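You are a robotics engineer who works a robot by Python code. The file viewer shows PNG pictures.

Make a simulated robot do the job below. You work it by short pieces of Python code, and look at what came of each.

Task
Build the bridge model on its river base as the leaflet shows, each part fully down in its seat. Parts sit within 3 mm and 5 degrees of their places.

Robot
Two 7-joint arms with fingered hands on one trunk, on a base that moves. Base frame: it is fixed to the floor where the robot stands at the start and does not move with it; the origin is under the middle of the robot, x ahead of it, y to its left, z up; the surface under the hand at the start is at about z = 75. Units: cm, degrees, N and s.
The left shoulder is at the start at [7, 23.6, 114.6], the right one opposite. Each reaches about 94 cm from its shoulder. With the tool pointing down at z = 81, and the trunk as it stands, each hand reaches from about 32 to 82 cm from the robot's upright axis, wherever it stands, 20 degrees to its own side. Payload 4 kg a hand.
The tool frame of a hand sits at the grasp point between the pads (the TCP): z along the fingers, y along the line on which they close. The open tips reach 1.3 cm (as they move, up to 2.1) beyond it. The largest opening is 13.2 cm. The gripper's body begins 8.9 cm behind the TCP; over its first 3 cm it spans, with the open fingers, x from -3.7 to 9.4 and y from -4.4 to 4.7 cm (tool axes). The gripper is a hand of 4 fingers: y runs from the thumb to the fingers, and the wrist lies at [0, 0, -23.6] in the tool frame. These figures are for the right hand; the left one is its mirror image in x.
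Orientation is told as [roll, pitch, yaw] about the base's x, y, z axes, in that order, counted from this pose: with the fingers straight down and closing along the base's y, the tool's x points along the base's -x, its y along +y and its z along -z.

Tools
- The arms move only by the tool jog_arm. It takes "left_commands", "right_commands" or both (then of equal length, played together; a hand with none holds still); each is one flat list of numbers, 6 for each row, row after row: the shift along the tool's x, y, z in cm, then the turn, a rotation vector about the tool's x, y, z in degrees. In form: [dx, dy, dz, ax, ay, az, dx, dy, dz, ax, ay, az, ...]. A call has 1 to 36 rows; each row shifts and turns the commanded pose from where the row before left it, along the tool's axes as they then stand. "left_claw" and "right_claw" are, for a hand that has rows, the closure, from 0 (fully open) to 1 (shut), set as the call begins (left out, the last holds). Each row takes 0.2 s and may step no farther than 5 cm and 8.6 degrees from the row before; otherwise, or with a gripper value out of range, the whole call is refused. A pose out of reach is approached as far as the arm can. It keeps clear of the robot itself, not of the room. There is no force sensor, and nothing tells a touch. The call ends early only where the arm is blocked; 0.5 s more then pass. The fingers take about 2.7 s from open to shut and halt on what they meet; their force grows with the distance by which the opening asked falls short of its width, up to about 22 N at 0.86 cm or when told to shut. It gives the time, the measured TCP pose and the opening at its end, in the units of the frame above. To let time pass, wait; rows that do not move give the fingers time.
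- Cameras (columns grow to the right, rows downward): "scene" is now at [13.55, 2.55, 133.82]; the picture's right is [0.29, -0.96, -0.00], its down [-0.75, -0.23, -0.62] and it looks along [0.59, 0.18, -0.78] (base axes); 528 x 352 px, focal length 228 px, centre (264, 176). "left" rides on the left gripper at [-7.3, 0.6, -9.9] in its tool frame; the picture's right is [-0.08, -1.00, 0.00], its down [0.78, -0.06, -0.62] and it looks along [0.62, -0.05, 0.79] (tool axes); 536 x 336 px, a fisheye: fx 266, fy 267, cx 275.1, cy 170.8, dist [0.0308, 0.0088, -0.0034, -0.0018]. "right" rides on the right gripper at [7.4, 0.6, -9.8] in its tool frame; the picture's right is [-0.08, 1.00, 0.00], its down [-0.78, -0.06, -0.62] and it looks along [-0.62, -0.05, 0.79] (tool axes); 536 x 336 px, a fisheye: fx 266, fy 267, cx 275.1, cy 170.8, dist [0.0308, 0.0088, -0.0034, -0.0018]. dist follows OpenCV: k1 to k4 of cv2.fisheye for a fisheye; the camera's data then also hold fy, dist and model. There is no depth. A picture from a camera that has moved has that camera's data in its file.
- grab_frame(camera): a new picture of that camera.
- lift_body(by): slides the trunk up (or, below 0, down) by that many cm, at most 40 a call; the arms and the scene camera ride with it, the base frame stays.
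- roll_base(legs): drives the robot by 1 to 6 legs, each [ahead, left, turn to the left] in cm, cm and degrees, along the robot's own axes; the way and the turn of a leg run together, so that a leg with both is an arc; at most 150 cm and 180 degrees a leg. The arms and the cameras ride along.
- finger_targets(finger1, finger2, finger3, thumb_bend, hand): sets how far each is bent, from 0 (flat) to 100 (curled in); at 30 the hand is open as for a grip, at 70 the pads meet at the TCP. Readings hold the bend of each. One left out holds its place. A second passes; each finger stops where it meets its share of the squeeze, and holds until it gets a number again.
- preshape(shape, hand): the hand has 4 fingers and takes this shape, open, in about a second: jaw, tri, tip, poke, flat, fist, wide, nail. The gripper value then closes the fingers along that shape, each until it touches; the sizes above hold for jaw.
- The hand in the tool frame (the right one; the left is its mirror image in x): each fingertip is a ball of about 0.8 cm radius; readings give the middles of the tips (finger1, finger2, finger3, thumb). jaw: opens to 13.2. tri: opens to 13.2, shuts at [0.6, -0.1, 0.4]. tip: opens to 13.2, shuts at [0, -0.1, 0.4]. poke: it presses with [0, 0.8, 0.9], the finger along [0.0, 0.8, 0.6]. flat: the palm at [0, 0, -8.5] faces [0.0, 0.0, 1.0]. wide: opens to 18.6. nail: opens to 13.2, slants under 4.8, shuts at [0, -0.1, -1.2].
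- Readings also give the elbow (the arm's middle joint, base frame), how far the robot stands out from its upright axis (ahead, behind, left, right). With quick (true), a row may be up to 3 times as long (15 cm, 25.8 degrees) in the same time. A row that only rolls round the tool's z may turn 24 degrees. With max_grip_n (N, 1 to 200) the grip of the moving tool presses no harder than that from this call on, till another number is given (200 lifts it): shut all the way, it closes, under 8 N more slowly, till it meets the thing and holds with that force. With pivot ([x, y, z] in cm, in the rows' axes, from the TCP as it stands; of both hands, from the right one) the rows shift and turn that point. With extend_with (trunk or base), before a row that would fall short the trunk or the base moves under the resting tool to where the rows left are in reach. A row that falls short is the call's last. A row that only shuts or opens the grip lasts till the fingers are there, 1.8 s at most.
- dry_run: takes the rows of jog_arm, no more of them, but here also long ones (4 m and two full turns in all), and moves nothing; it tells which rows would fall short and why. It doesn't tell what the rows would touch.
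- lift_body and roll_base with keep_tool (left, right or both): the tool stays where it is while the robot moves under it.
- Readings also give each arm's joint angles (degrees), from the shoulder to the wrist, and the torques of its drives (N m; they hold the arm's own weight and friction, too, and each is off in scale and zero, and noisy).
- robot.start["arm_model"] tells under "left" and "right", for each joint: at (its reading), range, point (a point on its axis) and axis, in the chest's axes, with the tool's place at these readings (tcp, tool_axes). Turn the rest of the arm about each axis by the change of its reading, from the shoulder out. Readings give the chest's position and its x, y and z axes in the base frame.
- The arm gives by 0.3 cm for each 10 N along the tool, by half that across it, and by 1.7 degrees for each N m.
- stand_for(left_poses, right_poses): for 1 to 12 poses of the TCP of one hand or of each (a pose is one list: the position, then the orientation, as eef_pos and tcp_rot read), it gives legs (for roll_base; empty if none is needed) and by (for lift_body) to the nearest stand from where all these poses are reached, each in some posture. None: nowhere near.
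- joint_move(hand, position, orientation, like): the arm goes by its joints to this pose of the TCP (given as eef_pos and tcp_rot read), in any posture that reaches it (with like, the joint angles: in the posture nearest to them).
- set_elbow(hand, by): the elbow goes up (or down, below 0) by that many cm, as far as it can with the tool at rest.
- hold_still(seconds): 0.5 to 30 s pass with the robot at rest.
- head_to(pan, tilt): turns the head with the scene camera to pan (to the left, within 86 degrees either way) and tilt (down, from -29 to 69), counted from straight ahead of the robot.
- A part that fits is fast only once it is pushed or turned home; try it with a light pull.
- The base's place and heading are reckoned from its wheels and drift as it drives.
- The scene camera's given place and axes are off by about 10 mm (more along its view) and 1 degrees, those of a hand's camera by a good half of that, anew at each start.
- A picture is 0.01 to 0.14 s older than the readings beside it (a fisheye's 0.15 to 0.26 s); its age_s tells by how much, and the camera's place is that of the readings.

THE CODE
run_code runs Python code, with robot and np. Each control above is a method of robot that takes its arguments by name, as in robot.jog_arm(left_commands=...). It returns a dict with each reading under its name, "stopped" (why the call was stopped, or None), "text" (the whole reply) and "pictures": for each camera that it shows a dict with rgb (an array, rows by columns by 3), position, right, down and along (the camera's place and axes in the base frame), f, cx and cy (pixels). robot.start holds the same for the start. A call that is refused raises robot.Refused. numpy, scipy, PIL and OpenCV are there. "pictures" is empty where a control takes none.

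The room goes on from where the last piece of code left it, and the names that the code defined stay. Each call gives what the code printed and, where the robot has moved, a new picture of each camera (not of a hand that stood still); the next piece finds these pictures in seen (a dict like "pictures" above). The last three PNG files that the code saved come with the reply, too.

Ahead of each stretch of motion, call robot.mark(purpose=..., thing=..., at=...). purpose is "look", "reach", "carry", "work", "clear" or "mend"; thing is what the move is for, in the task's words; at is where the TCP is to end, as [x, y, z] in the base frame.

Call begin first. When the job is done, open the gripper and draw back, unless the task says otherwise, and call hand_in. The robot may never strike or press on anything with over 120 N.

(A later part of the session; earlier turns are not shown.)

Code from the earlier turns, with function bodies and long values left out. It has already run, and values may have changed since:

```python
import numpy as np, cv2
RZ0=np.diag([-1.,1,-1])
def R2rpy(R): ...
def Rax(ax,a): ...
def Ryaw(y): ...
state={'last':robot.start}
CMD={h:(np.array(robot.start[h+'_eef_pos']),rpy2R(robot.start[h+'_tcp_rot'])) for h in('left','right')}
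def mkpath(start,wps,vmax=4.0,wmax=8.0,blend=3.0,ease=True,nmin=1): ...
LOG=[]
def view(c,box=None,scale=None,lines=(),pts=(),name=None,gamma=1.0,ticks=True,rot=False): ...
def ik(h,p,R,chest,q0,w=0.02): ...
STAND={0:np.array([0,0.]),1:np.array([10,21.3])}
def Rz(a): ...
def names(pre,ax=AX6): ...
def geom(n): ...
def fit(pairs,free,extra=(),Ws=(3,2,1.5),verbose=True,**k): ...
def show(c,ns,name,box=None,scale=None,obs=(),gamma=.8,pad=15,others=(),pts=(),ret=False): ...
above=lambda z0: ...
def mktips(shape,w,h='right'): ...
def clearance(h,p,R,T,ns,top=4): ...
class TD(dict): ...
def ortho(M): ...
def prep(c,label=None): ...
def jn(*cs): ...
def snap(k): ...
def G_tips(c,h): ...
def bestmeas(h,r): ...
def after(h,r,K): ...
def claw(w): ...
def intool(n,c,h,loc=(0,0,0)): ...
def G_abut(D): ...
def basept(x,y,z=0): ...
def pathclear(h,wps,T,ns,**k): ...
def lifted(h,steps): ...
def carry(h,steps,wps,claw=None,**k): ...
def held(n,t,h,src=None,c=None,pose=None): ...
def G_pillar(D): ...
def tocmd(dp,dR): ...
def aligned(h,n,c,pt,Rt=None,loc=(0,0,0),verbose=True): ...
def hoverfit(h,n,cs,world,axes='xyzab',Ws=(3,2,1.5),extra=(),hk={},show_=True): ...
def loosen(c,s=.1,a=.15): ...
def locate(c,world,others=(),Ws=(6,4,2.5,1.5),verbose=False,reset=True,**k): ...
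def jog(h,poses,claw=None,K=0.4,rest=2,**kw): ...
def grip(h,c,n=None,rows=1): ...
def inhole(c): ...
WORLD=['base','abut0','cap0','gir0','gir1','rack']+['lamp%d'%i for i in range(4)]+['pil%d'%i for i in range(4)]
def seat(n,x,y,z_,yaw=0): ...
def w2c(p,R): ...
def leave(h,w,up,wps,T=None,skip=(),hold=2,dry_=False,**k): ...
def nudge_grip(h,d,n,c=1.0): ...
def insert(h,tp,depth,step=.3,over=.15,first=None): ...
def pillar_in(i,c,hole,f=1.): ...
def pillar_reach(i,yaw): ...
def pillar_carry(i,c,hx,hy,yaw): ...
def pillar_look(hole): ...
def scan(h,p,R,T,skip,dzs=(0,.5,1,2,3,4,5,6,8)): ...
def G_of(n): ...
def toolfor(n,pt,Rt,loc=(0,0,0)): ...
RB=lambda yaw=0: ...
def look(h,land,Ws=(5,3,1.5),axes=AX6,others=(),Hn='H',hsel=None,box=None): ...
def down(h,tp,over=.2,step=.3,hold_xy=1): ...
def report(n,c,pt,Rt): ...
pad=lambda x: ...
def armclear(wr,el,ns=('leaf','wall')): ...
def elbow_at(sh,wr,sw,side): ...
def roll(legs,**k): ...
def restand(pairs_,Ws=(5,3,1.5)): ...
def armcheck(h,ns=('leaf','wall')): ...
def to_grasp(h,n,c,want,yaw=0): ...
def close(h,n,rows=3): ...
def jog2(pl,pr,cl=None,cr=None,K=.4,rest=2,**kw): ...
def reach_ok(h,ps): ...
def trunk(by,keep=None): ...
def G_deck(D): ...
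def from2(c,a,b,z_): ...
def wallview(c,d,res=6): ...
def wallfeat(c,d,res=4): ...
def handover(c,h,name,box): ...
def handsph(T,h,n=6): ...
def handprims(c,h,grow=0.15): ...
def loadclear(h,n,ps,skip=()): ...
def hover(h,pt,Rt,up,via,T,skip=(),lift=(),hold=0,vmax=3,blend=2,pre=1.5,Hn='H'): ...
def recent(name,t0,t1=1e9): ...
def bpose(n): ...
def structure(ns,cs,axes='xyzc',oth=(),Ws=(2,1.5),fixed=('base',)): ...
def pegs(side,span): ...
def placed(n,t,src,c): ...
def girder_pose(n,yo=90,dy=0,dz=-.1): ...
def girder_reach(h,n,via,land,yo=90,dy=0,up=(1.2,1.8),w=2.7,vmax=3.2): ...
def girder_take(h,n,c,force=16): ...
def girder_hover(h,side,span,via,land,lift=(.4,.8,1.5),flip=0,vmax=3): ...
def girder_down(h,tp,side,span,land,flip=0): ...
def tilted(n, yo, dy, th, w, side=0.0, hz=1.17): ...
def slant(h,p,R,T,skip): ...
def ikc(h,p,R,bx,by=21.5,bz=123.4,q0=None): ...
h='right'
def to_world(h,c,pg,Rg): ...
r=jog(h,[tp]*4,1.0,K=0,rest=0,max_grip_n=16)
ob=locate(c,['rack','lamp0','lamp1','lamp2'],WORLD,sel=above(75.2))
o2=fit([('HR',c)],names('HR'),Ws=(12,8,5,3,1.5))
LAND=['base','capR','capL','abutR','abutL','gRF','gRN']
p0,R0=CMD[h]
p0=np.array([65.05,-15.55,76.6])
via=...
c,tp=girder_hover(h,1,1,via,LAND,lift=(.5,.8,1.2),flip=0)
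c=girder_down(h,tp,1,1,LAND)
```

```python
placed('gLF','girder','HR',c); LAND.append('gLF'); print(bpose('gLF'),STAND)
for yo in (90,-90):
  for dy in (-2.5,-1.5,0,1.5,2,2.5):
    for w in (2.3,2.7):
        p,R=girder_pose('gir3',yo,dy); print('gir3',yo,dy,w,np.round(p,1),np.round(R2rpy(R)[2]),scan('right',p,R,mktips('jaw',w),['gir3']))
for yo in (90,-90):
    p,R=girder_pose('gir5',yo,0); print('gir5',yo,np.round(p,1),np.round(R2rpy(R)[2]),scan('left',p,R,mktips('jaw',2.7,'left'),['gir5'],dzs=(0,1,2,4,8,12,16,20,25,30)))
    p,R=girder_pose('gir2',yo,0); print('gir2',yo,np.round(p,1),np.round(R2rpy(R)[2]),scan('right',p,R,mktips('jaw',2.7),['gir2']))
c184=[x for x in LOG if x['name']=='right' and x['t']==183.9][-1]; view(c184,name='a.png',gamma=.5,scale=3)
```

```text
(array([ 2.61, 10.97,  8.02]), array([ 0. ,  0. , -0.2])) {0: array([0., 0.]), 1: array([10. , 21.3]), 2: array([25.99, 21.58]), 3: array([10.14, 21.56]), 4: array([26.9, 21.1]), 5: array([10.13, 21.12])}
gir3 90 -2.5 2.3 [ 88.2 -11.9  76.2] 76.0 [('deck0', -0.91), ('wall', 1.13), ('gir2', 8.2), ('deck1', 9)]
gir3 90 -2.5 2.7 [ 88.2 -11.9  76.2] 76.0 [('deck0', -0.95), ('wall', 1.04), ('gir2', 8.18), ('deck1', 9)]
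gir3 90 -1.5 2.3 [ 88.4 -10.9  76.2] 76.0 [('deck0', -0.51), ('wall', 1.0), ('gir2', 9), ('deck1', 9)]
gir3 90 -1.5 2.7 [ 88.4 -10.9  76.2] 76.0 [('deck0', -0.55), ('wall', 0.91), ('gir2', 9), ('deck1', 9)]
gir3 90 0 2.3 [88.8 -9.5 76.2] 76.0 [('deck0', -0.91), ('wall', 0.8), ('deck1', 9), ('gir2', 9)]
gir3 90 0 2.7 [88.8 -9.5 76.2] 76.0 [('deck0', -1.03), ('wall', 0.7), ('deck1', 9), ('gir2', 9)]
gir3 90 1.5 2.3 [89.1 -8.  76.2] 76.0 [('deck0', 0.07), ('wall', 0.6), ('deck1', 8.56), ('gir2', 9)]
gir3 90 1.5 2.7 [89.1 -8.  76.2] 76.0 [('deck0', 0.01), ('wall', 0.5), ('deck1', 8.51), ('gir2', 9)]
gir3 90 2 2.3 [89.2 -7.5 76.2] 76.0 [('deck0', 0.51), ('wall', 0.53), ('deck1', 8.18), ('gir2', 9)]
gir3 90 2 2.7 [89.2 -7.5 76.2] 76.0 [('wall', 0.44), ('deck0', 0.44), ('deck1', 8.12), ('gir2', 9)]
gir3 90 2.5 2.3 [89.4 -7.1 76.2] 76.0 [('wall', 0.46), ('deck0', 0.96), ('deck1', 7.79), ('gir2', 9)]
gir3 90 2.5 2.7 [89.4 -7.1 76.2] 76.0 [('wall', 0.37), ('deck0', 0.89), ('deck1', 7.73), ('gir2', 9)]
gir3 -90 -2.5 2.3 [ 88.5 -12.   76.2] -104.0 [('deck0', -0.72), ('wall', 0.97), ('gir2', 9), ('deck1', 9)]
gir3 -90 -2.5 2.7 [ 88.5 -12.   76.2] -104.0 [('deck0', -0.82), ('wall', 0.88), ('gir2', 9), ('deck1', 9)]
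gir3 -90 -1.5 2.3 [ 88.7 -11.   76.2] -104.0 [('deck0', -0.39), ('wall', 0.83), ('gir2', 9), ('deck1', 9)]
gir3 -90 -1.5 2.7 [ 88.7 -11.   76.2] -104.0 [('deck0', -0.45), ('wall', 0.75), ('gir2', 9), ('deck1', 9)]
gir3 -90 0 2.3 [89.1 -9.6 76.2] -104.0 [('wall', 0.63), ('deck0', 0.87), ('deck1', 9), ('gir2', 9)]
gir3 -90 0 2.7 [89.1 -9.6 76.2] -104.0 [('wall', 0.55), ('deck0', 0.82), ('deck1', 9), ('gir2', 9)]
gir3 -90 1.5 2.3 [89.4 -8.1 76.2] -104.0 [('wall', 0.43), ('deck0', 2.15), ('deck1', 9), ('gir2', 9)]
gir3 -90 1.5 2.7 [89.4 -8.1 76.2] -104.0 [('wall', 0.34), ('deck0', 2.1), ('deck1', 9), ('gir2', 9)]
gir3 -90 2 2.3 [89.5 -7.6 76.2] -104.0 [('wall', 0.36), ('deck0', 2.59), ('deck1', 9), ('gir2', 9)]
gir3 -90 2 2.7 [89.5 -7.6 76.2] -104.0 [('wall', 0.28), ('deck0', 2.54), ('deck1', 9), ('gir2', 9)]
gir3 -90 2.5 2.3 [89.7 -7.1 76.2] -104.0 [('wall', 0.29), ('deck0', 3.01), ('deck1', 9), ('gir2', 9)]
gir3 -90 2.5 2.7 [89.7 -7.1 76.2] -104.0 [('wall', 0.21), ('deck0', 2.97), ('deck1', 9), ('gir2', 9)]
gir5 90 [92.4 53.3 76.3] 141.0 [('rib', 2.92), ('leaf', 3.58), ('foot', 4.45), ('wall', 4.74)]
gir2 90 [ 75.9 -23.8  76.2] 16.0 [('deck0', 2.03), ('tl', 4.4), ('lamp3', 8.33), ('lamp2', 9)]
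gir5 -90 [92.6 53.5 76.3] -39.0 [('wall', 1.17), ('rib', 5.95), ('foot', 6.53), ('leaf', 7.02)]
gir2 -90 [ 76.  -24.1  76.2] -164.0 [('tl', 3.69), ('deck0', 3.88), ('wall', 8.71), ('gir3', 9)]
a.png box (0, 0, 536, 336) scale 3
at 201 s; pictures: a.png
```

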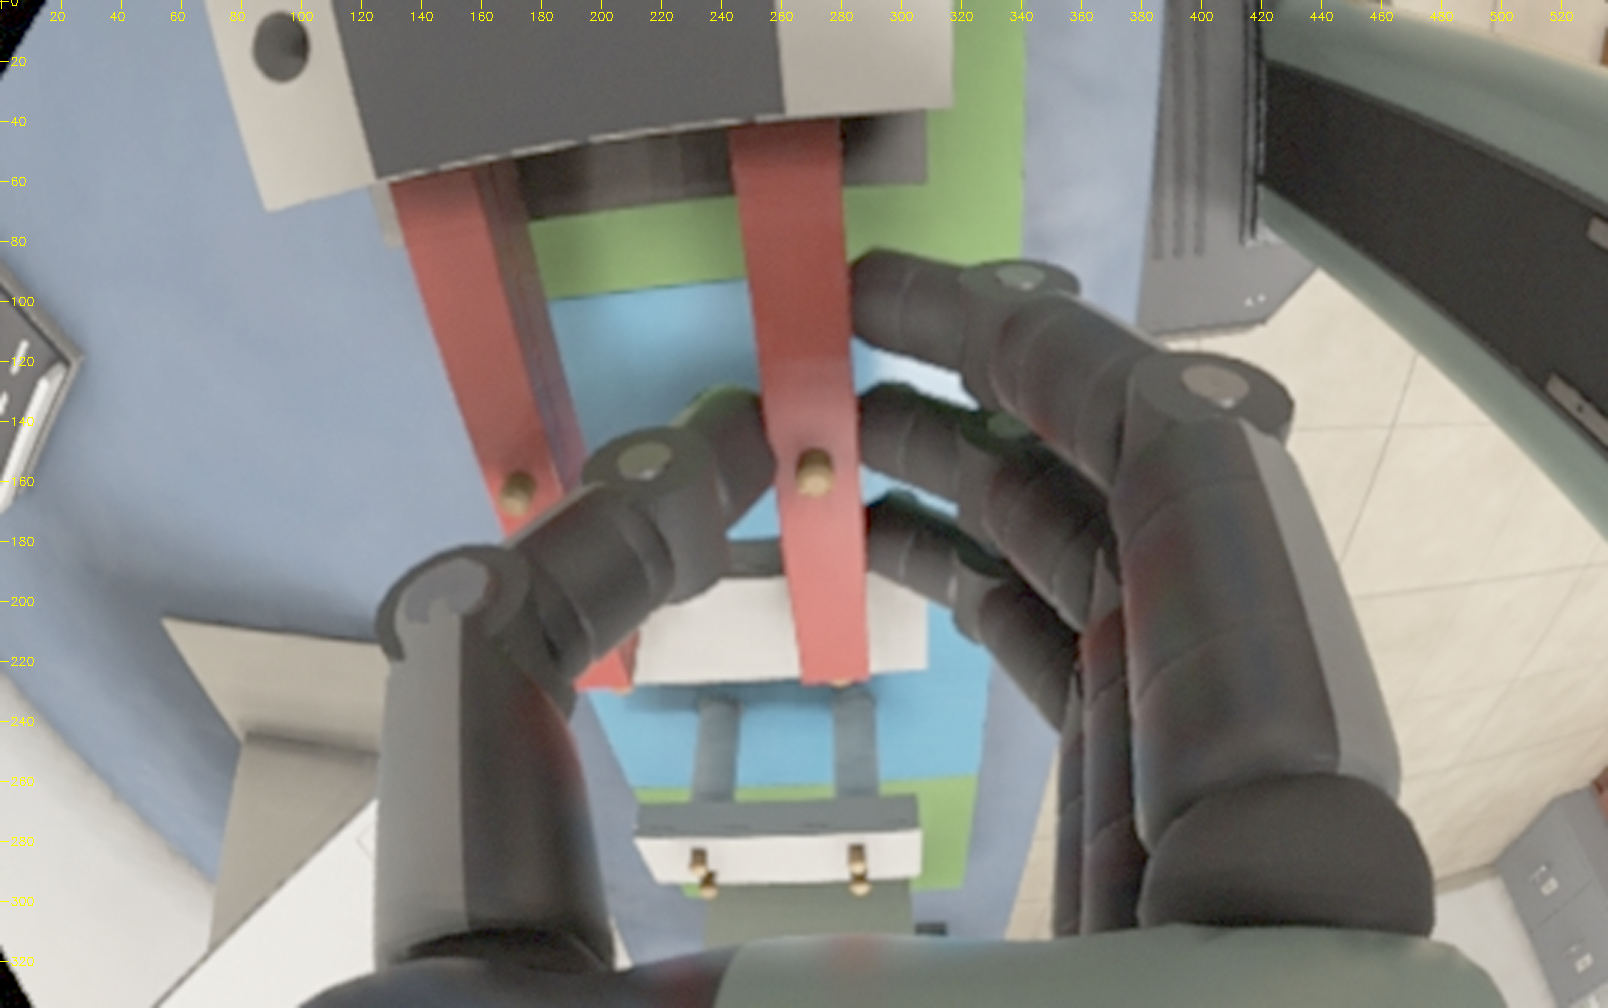

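```python
qR=np.array(state['last']['right_joint angles']); qL=np.array(state['last']['left_joint angles'])
for th,side,dy in ((0,.3,2.5),(-3,.3,2.5),(-3,.3,2.7),(-2,.35,2.7)):
    p,R=tilted('gir3',90,dy,th,2.4,side,1.12); print(th,side,dy,np.round(p,2),slant('right',p,R,mktips('jaw',2.4),[]))
p3,R3=tilted('gir3',90,2.7,-2,2.4,.3,1.12); p5,R5=girder_pose('gir5',90,0)
for bx in (27,28):
    print(bx,*ikc('right',p3,R3,bx))
    q=qL
    for z_ in (107,100,92,84,76.3):
        q,e,pts=ik('left',np.r_[p5[:2],z_],R5,np.array([bx,21.5,123.4]),q); print('  L',z_,'%.2f'%e,np.round(q),np.round(pts[3]),armclear(np.r_[p5[:2],z_+23.6],pts[3]))
print(robot.stand_for(left_poses=[[*p5,*R2rpy(R5)],[*p5[:2],107,*R2rpy(R5)]],right_poses=[[*p3,*R2rpy(R3)]])['text'])
```

```text
0 0.3 2.5 [89.03 -6.98 76.29] ([('gir3', 0.06), ('wall', 0.78), ('deck0', 0.81), ('deck1', 7.6)], 'table', np.float64(0.17))
-3 0.3 2.5 [89.   -6.97 76.28] ([('gir3', 0.05), ('deck0', 0.75), ('wall', 1.03), ('deck1', 7.41)], 'table', np.float64(0.06))
-3 0.3 2.7 [89.05 -6.78 76.28] ([('gir3', 0.05), ('deck0', 0.92), ('wall', 1.0), ('deck1', 7.26)], 'table', np.float64(0.06))
-2 0.35 2.7 [89.01 -6.77 76.28] ([('gir3', 0.0), ('deck0', 0.92), ('wall', 0.97), ('deck1', 7.3)], 'table', np.float64(0.09))
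27 err 0.00 margin 11 [  95.   26. -136.   70.  -48.   16.  -27.] elbow [ 66. -15. 124.]
  L 107 0.00 [ 126.   20. -147.   63.  -67.   48.   -4.] [ 62.  55. 141.] {'leaf': 26.4, 'wall': 4.9}
  L 100 0.00 [ 120.   23. -144.   67.  -62.   41.    1.] [ 63.  57. 138.] {'leaf': 20.3, 'wall': 4.9}
  L 92 0.00 [ 112.   25. -143.   67.  -56.   34.    4.] [ 65.  58. 133.] {'leaf': 13.6, 'wall': 4.9}
  L 84 0.00 [ 102.   24. -142.   63.  -51.   30.    5.] [ 66.  57. 128.] {'leaf': 7.7, 'wall': 4.9}
  L 76.3 0.00 [  92.   21. -143.   54.  -45.   29.    5.] [ 67.  56. 122.] {'leaf': 2.8, 'wall': 4.9}
28 err 0.00 margin 11 [  95.   27. -136.   73.  -48.   15.  -26.] elbow [ 67. -16. 124.]
  L 107 0.00 [ 126.   23. -144.   66.  -69.   45.   -3.] [ 62.  57. 141.] {'leaf': 26.5, 'wall': 4.9}
  L 100 0.00 [ 120.   26. -142.   70.  -64.   38.    1.] [ 64.  58. 138.] {'leaf': 20.3, 'wall': 4.9}
  L 92 0.00 [ 112.   27. -141.   70.  -58.   32.    4.] [ 65.  59. 133.] {'leaf': 13.6, 'wall': 4.9}
  L 84 0.00 [ 103.   26. -141.   66.  -52.   28.    5.] [ 66.  58. 128.] {'leaf': 7.8, 'wall': 4.9}
  L 76.3 0.00 [  93.   23. -141.   58.  -46.   27.    5.] [ 67.  57. 123.] {'leaf': 2.9, 'wall': 4.9}
legs: [[22.5, 0.0, 0.0]]
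by: -10.0
at 201 s; pictures: scene
```

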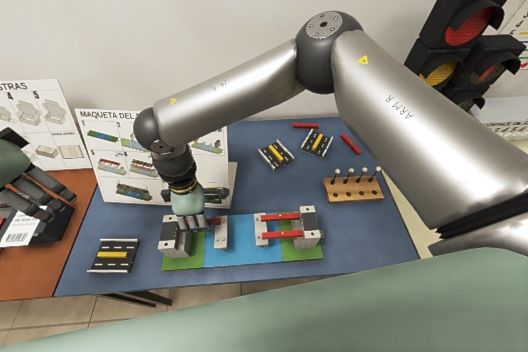

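```python
p3,R3=tilted('gir3',90,2.7,-3,2.4,.1,1.12)
robot.mark(purpose='reach',thing='girder',at=list(np.round(p3,1)))
wr=[w2c([50.5,24,90.5],Rz(84)@Rax([1,0,0],4)@RZ0),w2c([57,8,90.5],Ryaw(80)),w2c([70,-6.4,88],R3)]
psr=leave('right',2.4,[1.2,1.8],wr,mktips('jaw',2.4),vmax=3.4,blend=2,dry_=True); print(reach_ok('right',psr))
wl=[w2c([58,56,107.5],R5),w2c([74,53.6,107],R5)]
psl=leave('left',2.7,[],wl,mktips('jaw',2.7,'left'),hold=1,vmax=2.2,blend=2,dry_=True); print(reach_ok('left',psl))
```

```text
20 rows; clearance [('gLF', (1.63, 3)), ('abutL', (3.06, 3)), ('capL', (3.72, 4)), ('gRF', (4.9, 8)), ('pil2', (5.03, 4))]
True
14 rows; clearance [('leaf', (5.2, 13)), ('rib', (6.21, 13)), ('abutL', (21.05, 0)), ('wall', (23.08, 13)), ('gLF', (24.3, 0))]
True
at 201 s; pictures: scene
```

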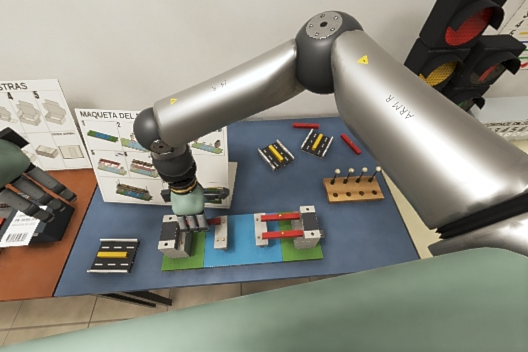

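```python
r=jog2(psl,psr,2.7,2.4)
print(geom('tl'))
for hh in ('left','right'): armcheck(hh,('leaf','wall','tl'))
s=snap('scene'); ob=locate(s,['base','capL','abutL','abutR','gRF','gRN'],WORLD,sel=above(75.3))
show(s,['gLF','gRF','gRN','capL','abutL'],'a.png',box=(150,190,340,285),others=WORLD)
```

```text
left t=207.4 pos [ 74.09  53.35 106.92] rot [-1.000e-01  0.000e+00  1.401e+02] err [-0.05 -0.14 -0.08] [ 0.1 -0.1 -0.5] w 2.7 
right t=207.4 pos [70.06 -6.42 88.04] rot [-2.9  0.  76.5] err [-0.07  0.09  0.04] [0.  0.1 0.4] w 2.41 
[('box', (0, -60, 0), (22, 0, 10)), ('box', (-3, -60, 10), (22, 0, 60))]
elbow [ 44.4  58.9 140.6] wrist [ 73.9  53.4 130.5] {'leaf': 23.9, 'wall': 23.3, 'tl': 81.9} [125.7, 26.4, -136.8, 68.5, -75.1, 39.4, -5.7]
elbow [ 45.7 -20.5 130. ] wrist [ 68.8  -6.  111.6] {'leaf': 24.4, 'wall': 22.0, 'tl': 19.2} [106.7, 36.5, -125.9, 87.2, -63.4, 11.8, -26.3]
locate scene [ 0.05  0.06  0.01 -0.05 -0.03 -0.06] rms 0.99 [59, 38, 148, 112, 65, 64]
a.png box (150, 190, 340, 285) scale 7
at 207 s; pictures: scene, right, left, a.png
```

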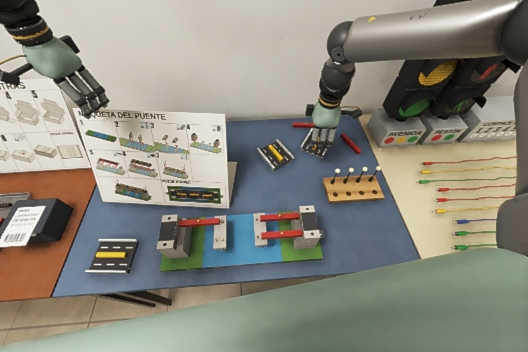

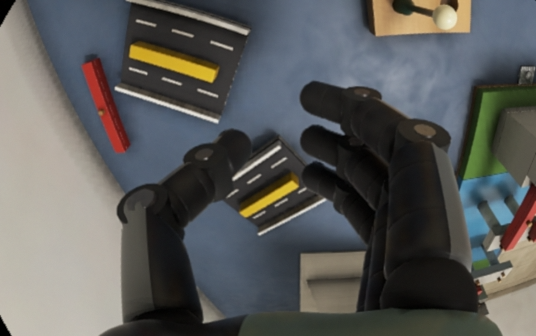

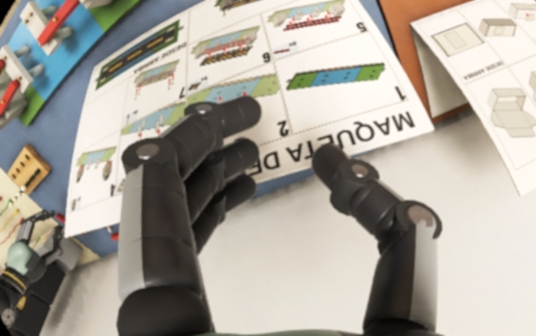

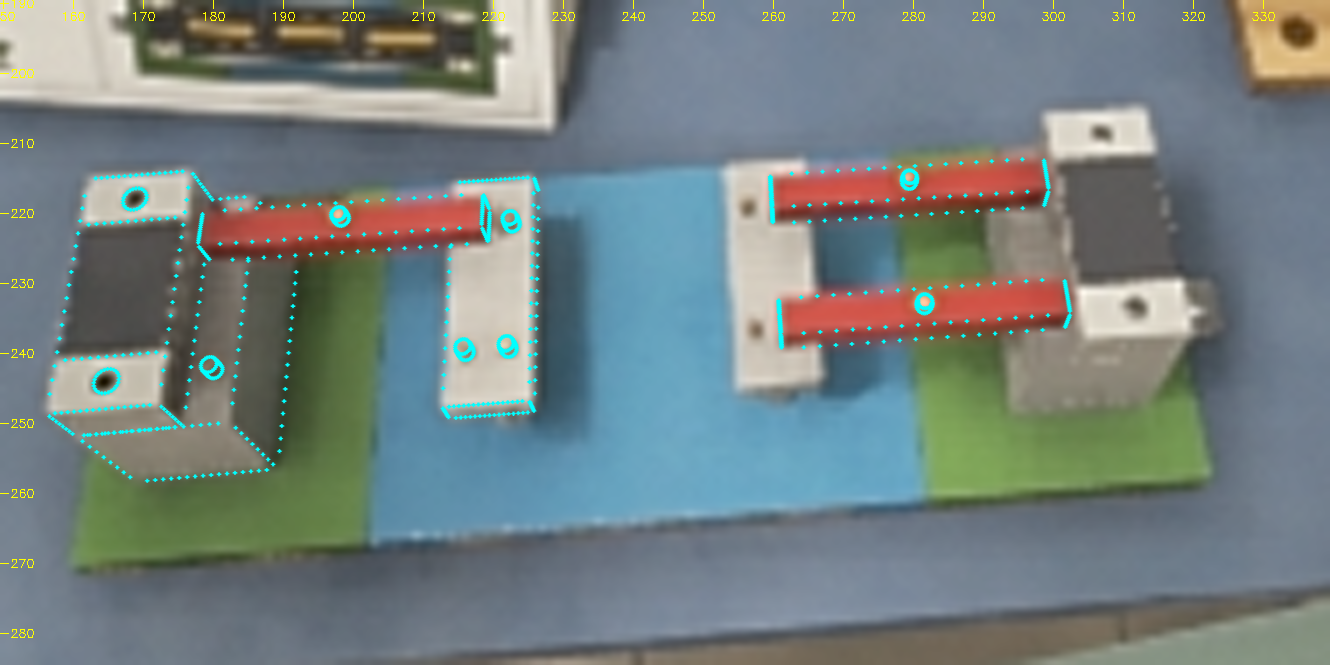

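```python
r=roll([[17,0,0]])
s=snap('scene'); cr=snap('right'); cl=snap('left')
ob=restand([(n,cr,WORLD,dict(sel=above(75.3))) for n in ('gir3','deck0','deck1','gir2')]+[('gir5',cl,WORLD,dict(sel=above(75.3)))]+[(n,s,WORLD,dict(sel=above(75.3))) for n in ('deck1','rack','leaf')])
show(cr,['gir3','deck0','deck1','gir2'],'a.png',box=(0,0,536,336),scale=3,obs=ob,gamma=.7); show(cl,['gir5','leaf','rib','foot'],'b.png',box=(0,0,536,336),scale=3,obs=ob,gamma=.7)
for hh in ('left','right'): armcheck(hh,('leaf','wall','tl'))
```

```text
None [27.16, 21.56, 0.2] [27.4, 21.61, 123.41]
left [ 90.88  53.69 106.87] [-1.000e-01  0.000e+00  1.404e+02]
right [86.92 -6.26 88.  ] [-2.7  0.  76. ]
rms 1.01 n 388
   st6 x=0.11(0.05) y=0.01(0.06) c=-0.01(0.05)
a.png box (0, 0, 536, 336) scale 3
b.png box (0, 0, 536, 336) scale 3
elbow [ 60.9  58.7 140.3] wrist [ 91.   53.6 130.5] {'leaf': 25.8, 'wall': 6.4, 'tl': 83.7} [125.8, 26.5, -136.8, 68.7, -75.1, 39.4, -5.6]
elbow [ 62.7 -20.4 130. ] wrist [ 85.9  -6.  111.6] {'leaf': 27.5, 'wall': 4.9, 'tl': 9.6} [106.7, 36.5, -125.8, 87.2, -63.5, 11.9, -25.8]
at 210 s; pictures: scene, right, left, a.png, b.png
```

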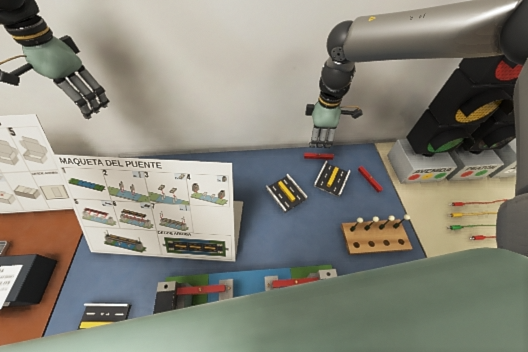

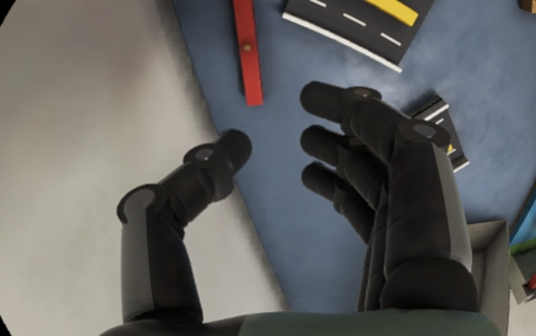

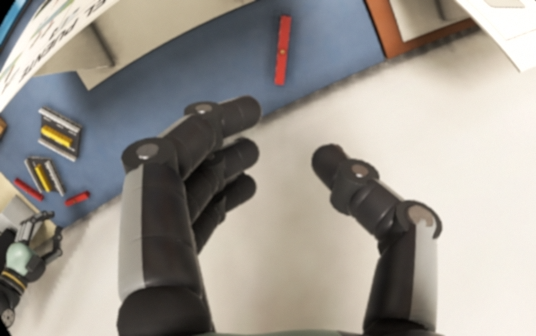

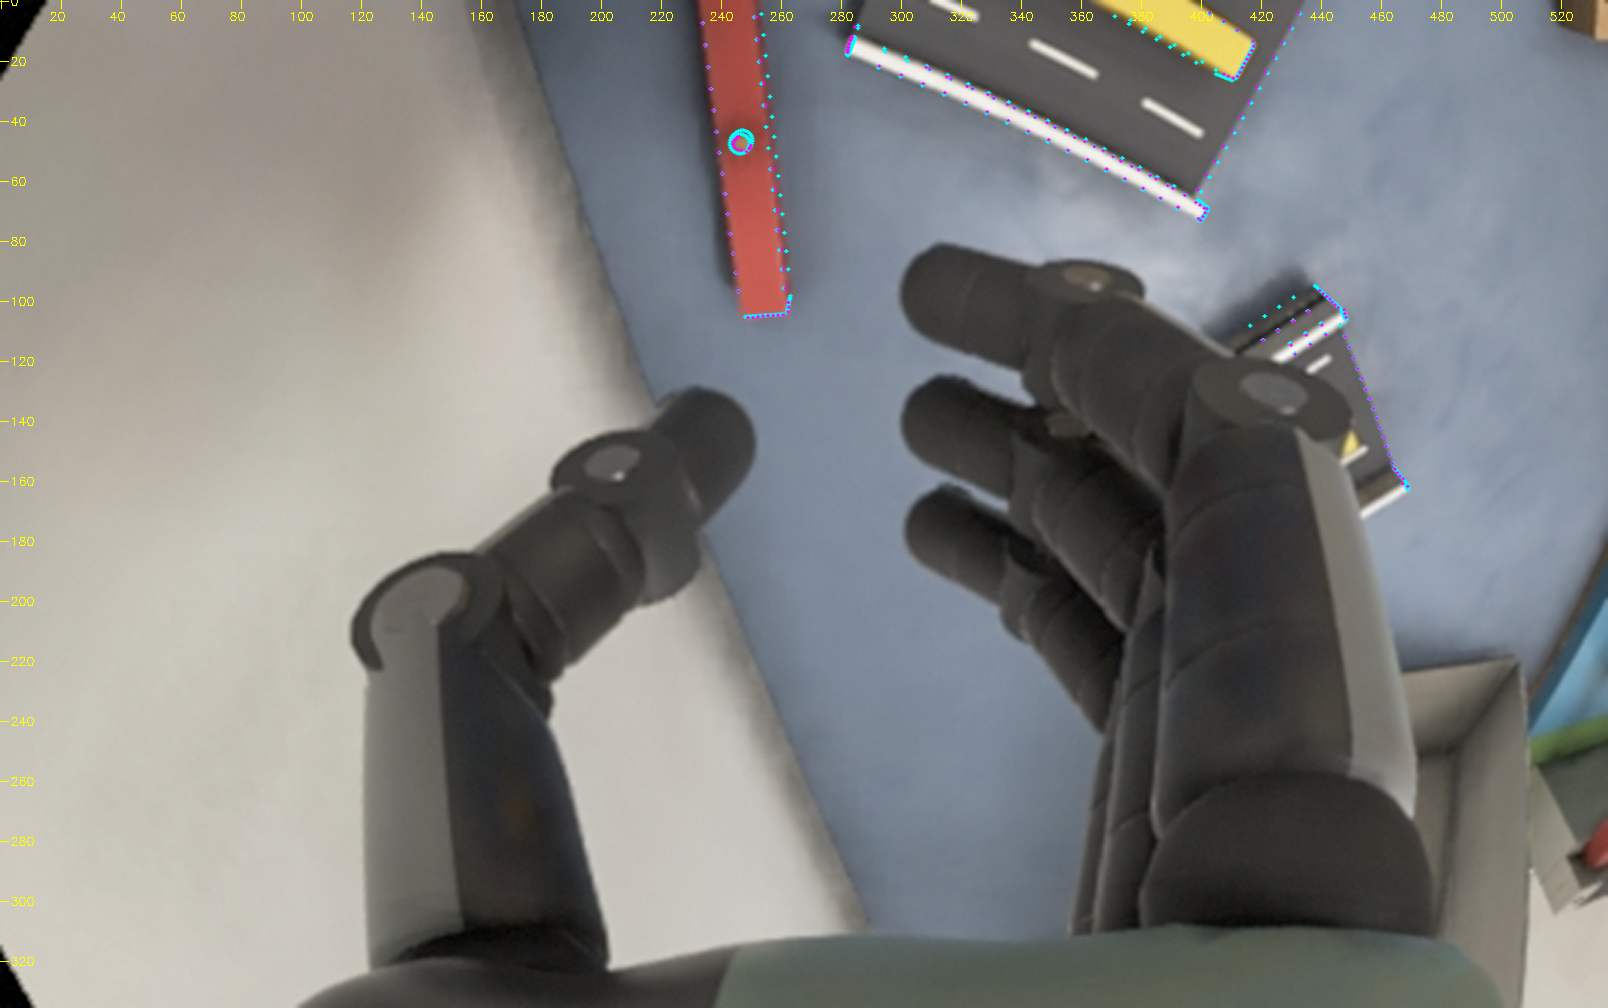

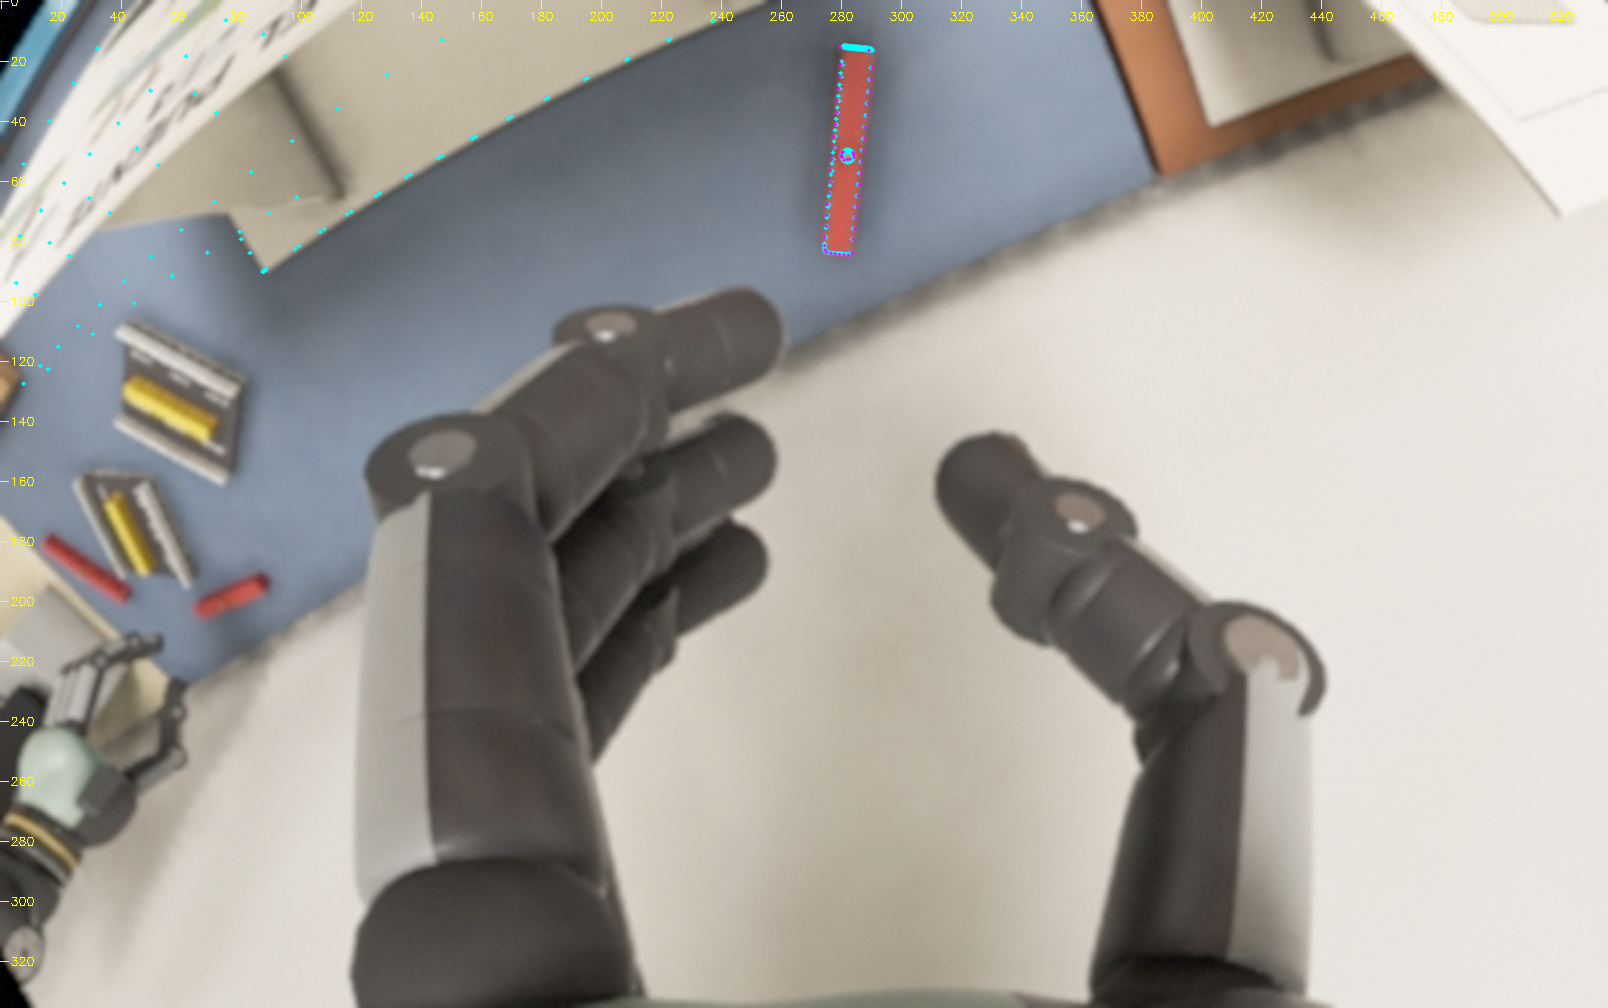

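```python
wl=[w2c([92.4,53.3,100],R5),w2c(p5+[0,0,4.5],R5)]
print(reach_ok('left',mkpath(CMD['left'],wl+[w2c(p5,R5)],vmax=3.2)))
psl=leave('left',2.7,[],wl,mktips('jaw',2.7,'left'),hold=1,vmax=3.2,blend=2,dry_=True)[1:]
wr=[w2c(p3+[-.3,0,5.5],R3),w2c(p3+[-.1,0,2.6],R3)]
psr=leave('right',2.4,[],wr,mktips('jaw',2.4),hold=1,vmax=1.3,blend=2,dry_=True)[1:]
print(reach_ok('right',psr+[w2c(p3,R3)]))
robot.mark(purpose='reach',thing='girder',at=list(np.round(p5,1)))
r=jog2(psl,psr)
for hh in ('left','right'): armcheck(hh,('leaf','wall','tl'))
cr=snap('right'); cl=snap('left')
ob=locate(cr,['gir3','deck0'],WORLD,sel=above(75.2)); print(intool('gir3',cr,'right')); show(cr,['gir3','deck0'],'a.png',box=(0,0,536,336),scale=3,obs=ob,gamma=.7)
ob=locate(cl,['gir5'],WORLD,sel=above(75.2)); print(intool('gir5',cl,'left')); show(cl,['gir5'],'b.png',box=(0,0,536,336),scale=3,obs=ob,gamma=.7)
```

```text
True
11 rows; clearance [('rib', (2.92, 8)), ('gir5', (3.04, 10)), ('leaf', (3.3, 6)), ('wall', (4.74, 8)), ('foot', (6.76, 10))]
10 rows; clearance [('wall', (0.9, 9)), ('gir3', (1.61, 9)), ('deck0', (2.11, 9)), ('deck1', (8.17, 9)), ('gir2', (13.66, 9))]
True
left t=212.4 pos [92.22 53.32 80.79] rot [-1.000e-01  0.000e+00  1.404e+02] err [-0.07  0.05 -0.03] [ 0.1 -0.1 -0.2] w 2.7 
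right t=212.4 pos [88.95 -6.83 78.88] rot [-3.1  0.  76. ] err [-0.1  -0.01  0.  ] [-0.  -0.1 -0.1] w 2.41 
elbow [ 66.   59.1 123.8] wrist [ 92.3  53.3 104.4] {'leaf': 5.2, 'wall': 5.0, 'tl': 83.5} [93.6, 27.4, -126.2, 58.6, -60.9, 19.7, -4.5]
elbow [ 64.8 -18.3 124. ] wrist [ 87.8  -6.5 102.4] {'leaf': 27.3, 'wall': 3.0, 'tl': 10.7} [93.5, 32.6, -124.0, 74.4, -57.7, 8.2, -31.6]
locate right [ 0.08 -0.03 -0.04  0.13  0.36 -0.15] rms 1.37 [73, 103]
(array([-2.62, -0.37, -2.52]), array([ -0. ,   2.8, -89.8]))
a.png box (0, 0, 536, 336) scale 3
locate left [-0.11 -0.03  0.06  0.04  0.06  0.14] rms 1.28 [77]
(array([-0.21, -0.13, -4.44]), array([ -0.1,   0.1, -90. ]))
b.png box (0, 0, 536, 336) scale 3
at 212 s; pictures: scene, right, left, a.png, b.png
```

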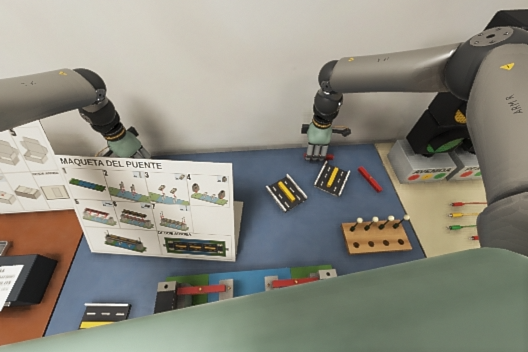

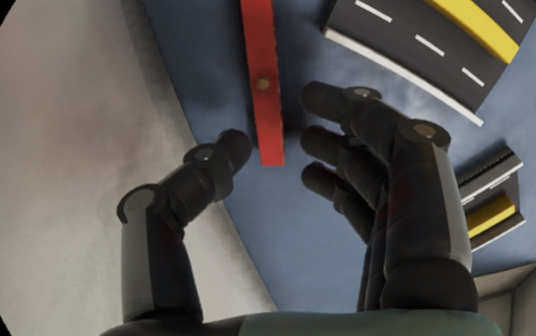

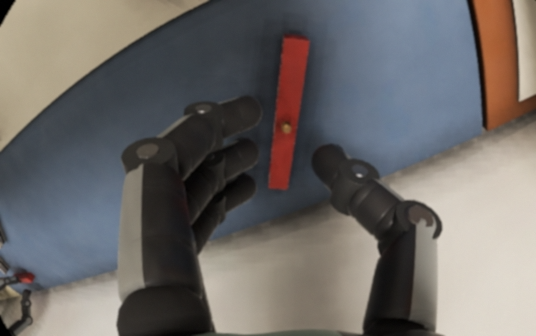

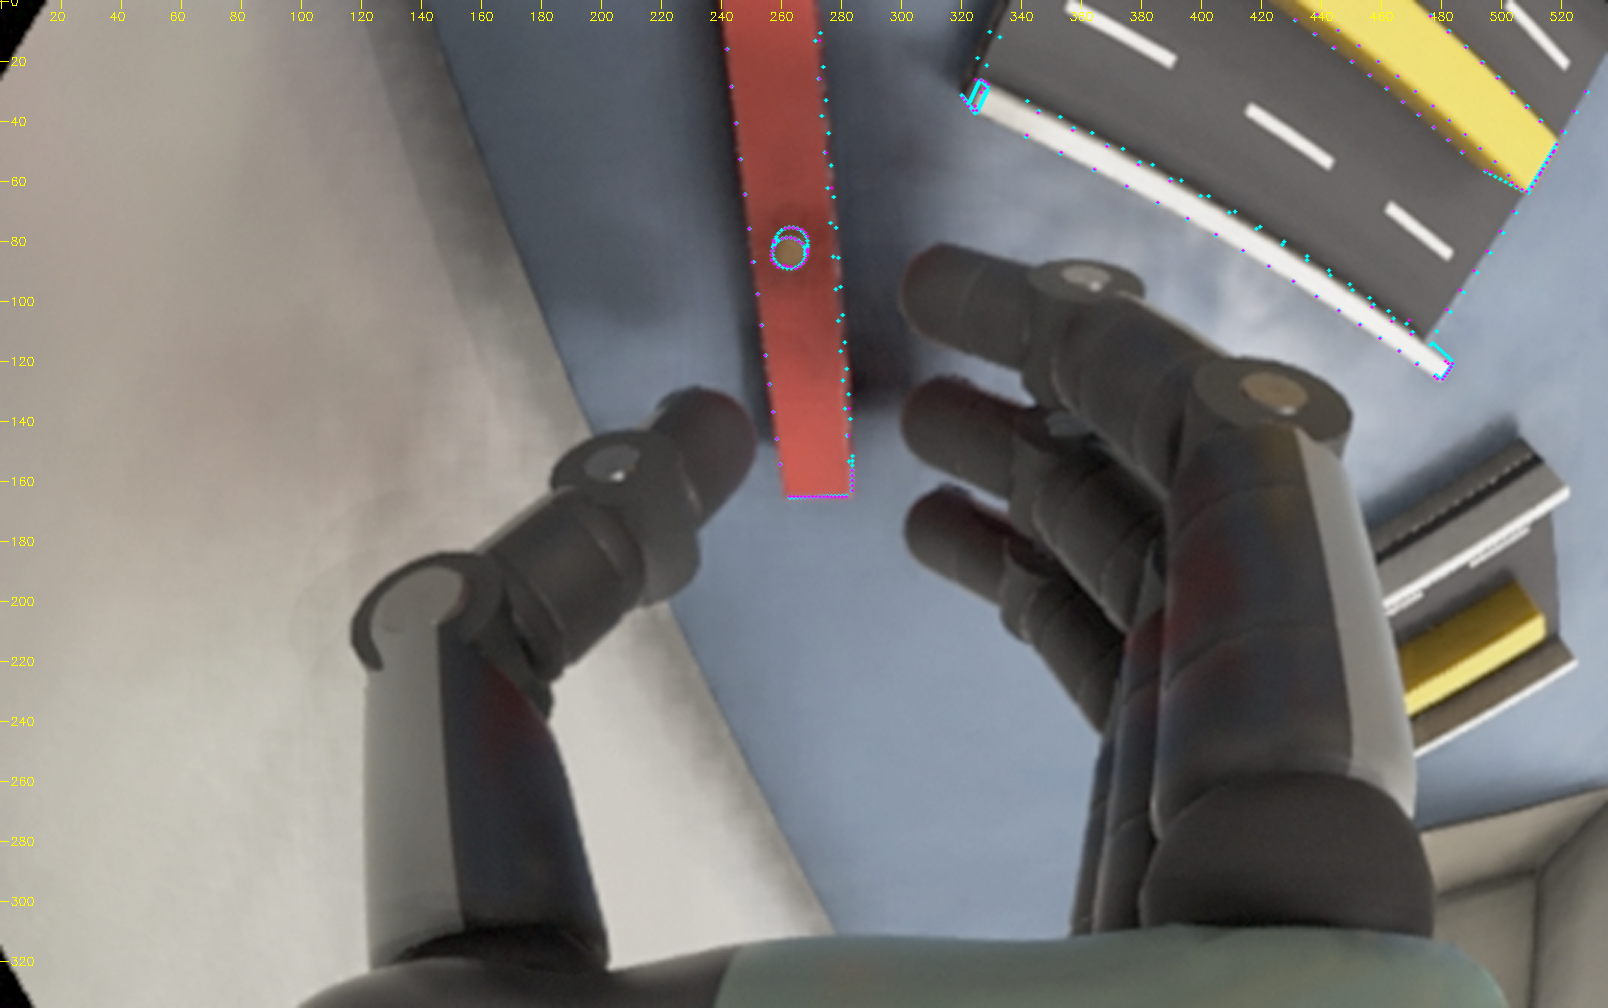

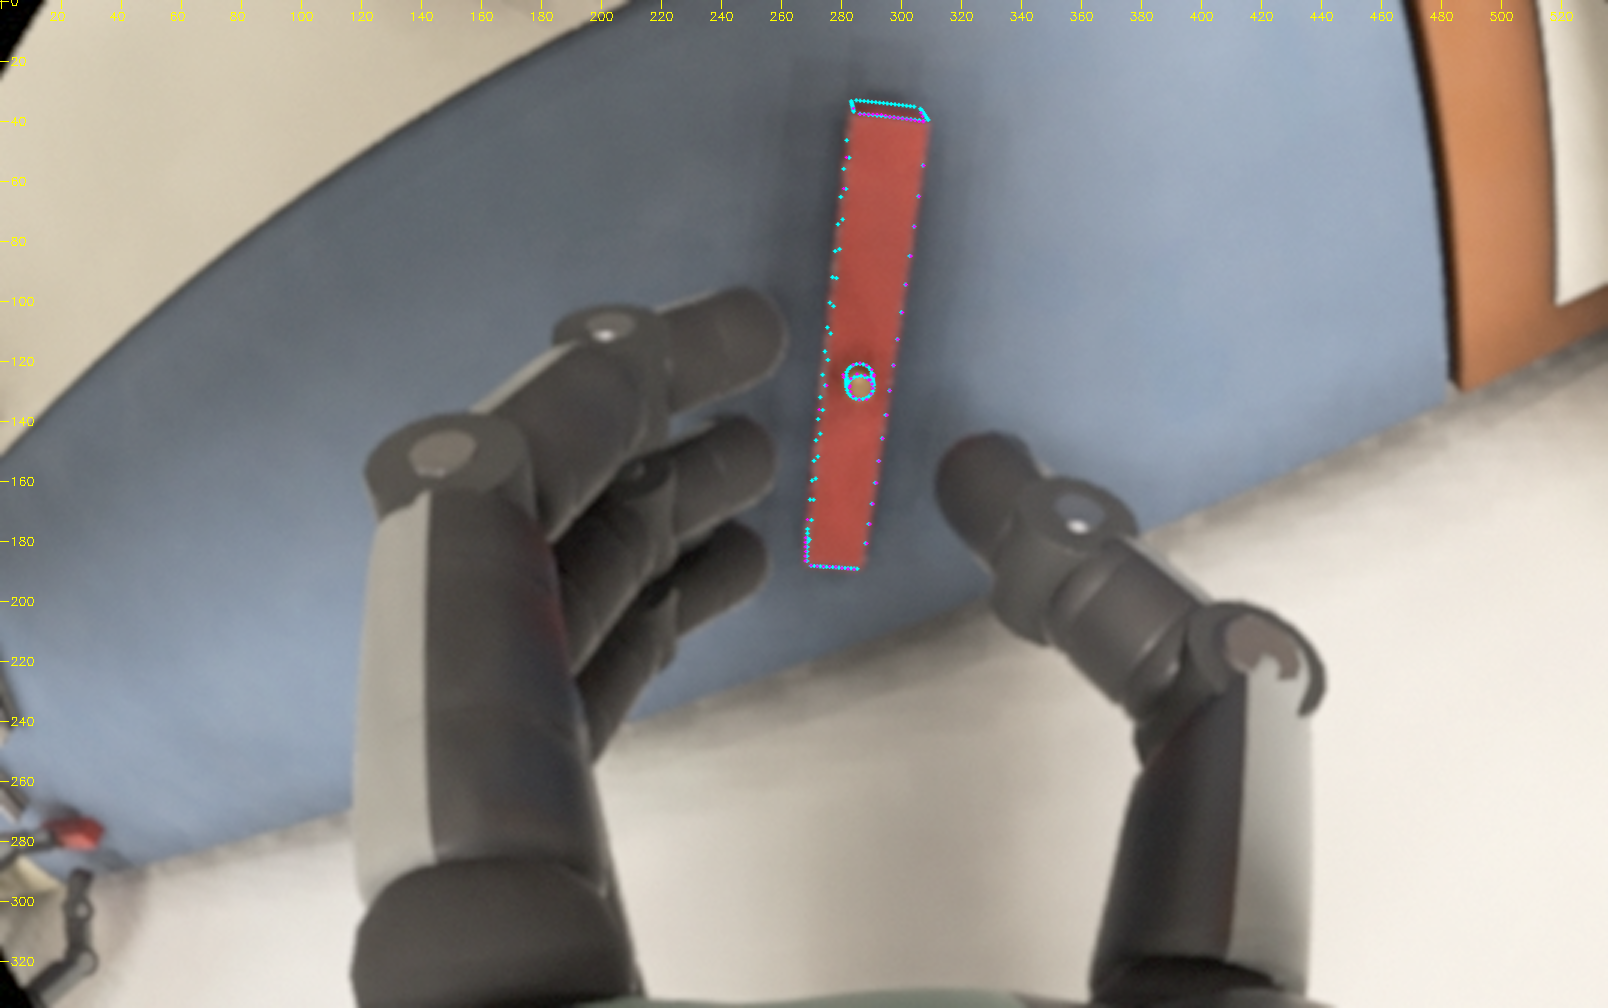

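```python
p3,R3=tilted('gir3',90,2.55,-3,2.4,.03,1.12)
tr=to_world('right',cr,p3,R3); tl_=to_world('left',cl,p5,R5)
print(np.round(tr[0]-CMD['right'][0],2),np.round(tl_[0]-CMD['left'][0],2))
psr=[(tr[0]+[0,0,d],tr[1]) for d in (2.2,1.7,1.1,.55,.2,0)]; psl=[(tl_[0]+[0,0,d],tl_[1]) for d in (3.8,2.6,1.5,.7,.2,0)]
r=jog2(psl,psr,K=0)
armcheck('left')
cr=snap('right'); cl=snap('left')
ob=locate(cr,['gir3','deck0'],WORLD,sel=above(75.2)); print(intool('gir3',cr,'right'),r['right_fingertips']); show(cr,['gir3','deck0'],'a.png',box=(100,0,436,250),obs=ob,gamma=.7)
ob=locate(cl,['gir5'],WORLD,sel=above(75.2)); print(intool('gir5',cl,'left'),r['left_fingertips']); show(cl,['gir5'],'b.png',box=(140,0,436,250),obs=ob,gamma=.7)
```

```text
[ 0.2  -0.13 -2.54] [ 0.15 -0.14 -4.54]
left t=214.4 pos [92.4  53.1  76.47] rot [-1.000e-01  0.000e+00  1.404e+02] err [-0.01 -0.05  0.2 ] [ 0.2 -0.  -0.2] w 2.73 
right t=214.4 pos [89.19 -6.97 76.47] rot [-3.1  0.  76. ] err [-0.02 -0.02  0.13] [ 0.   0.2 -0.2] w 2.36 
elbow [ 66.4  57.3 120.7] wrist [ 92.5  53.1 100.1] {'leaf': 2.3, 'wall': 4.8} [88.0, 24.4, -126.7, 52.2, -57.5, 20.2, -5.5]
locate right [ 0.02  0.02 -0.01 -0.17  0.52 -0.24] rms 1.63 [78, 96]
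(array([-2.56, -0.26, -0.12]), array([  0.3,   2.7, -89.7])) [[2.27, 1.98, 0.55], [-0.02, 1.99, 0.46], [-2.29, 2.03, 0.52], [0.01, -2.11, 0.34]]
a.png box (100, 0, 436, 250) scale 4
locate left [-0.09  0.08  0.08  0.05  0.08  0.13] rms 1.08 [107]
(array([ 0.06, -0.19, -0.03]), array([ -0.1,   0.1, -89.9])) [[-2.28, 2.15, 0.52], [-0.05, 2.1, 0.52], [2.29, 2.1, 0.49], [0.01, -2.26, 0.26]]
b.png box (140, 0, 436, 250) scale 4
at 214 s; pictures: scene, right, left, a.png, b.png
```

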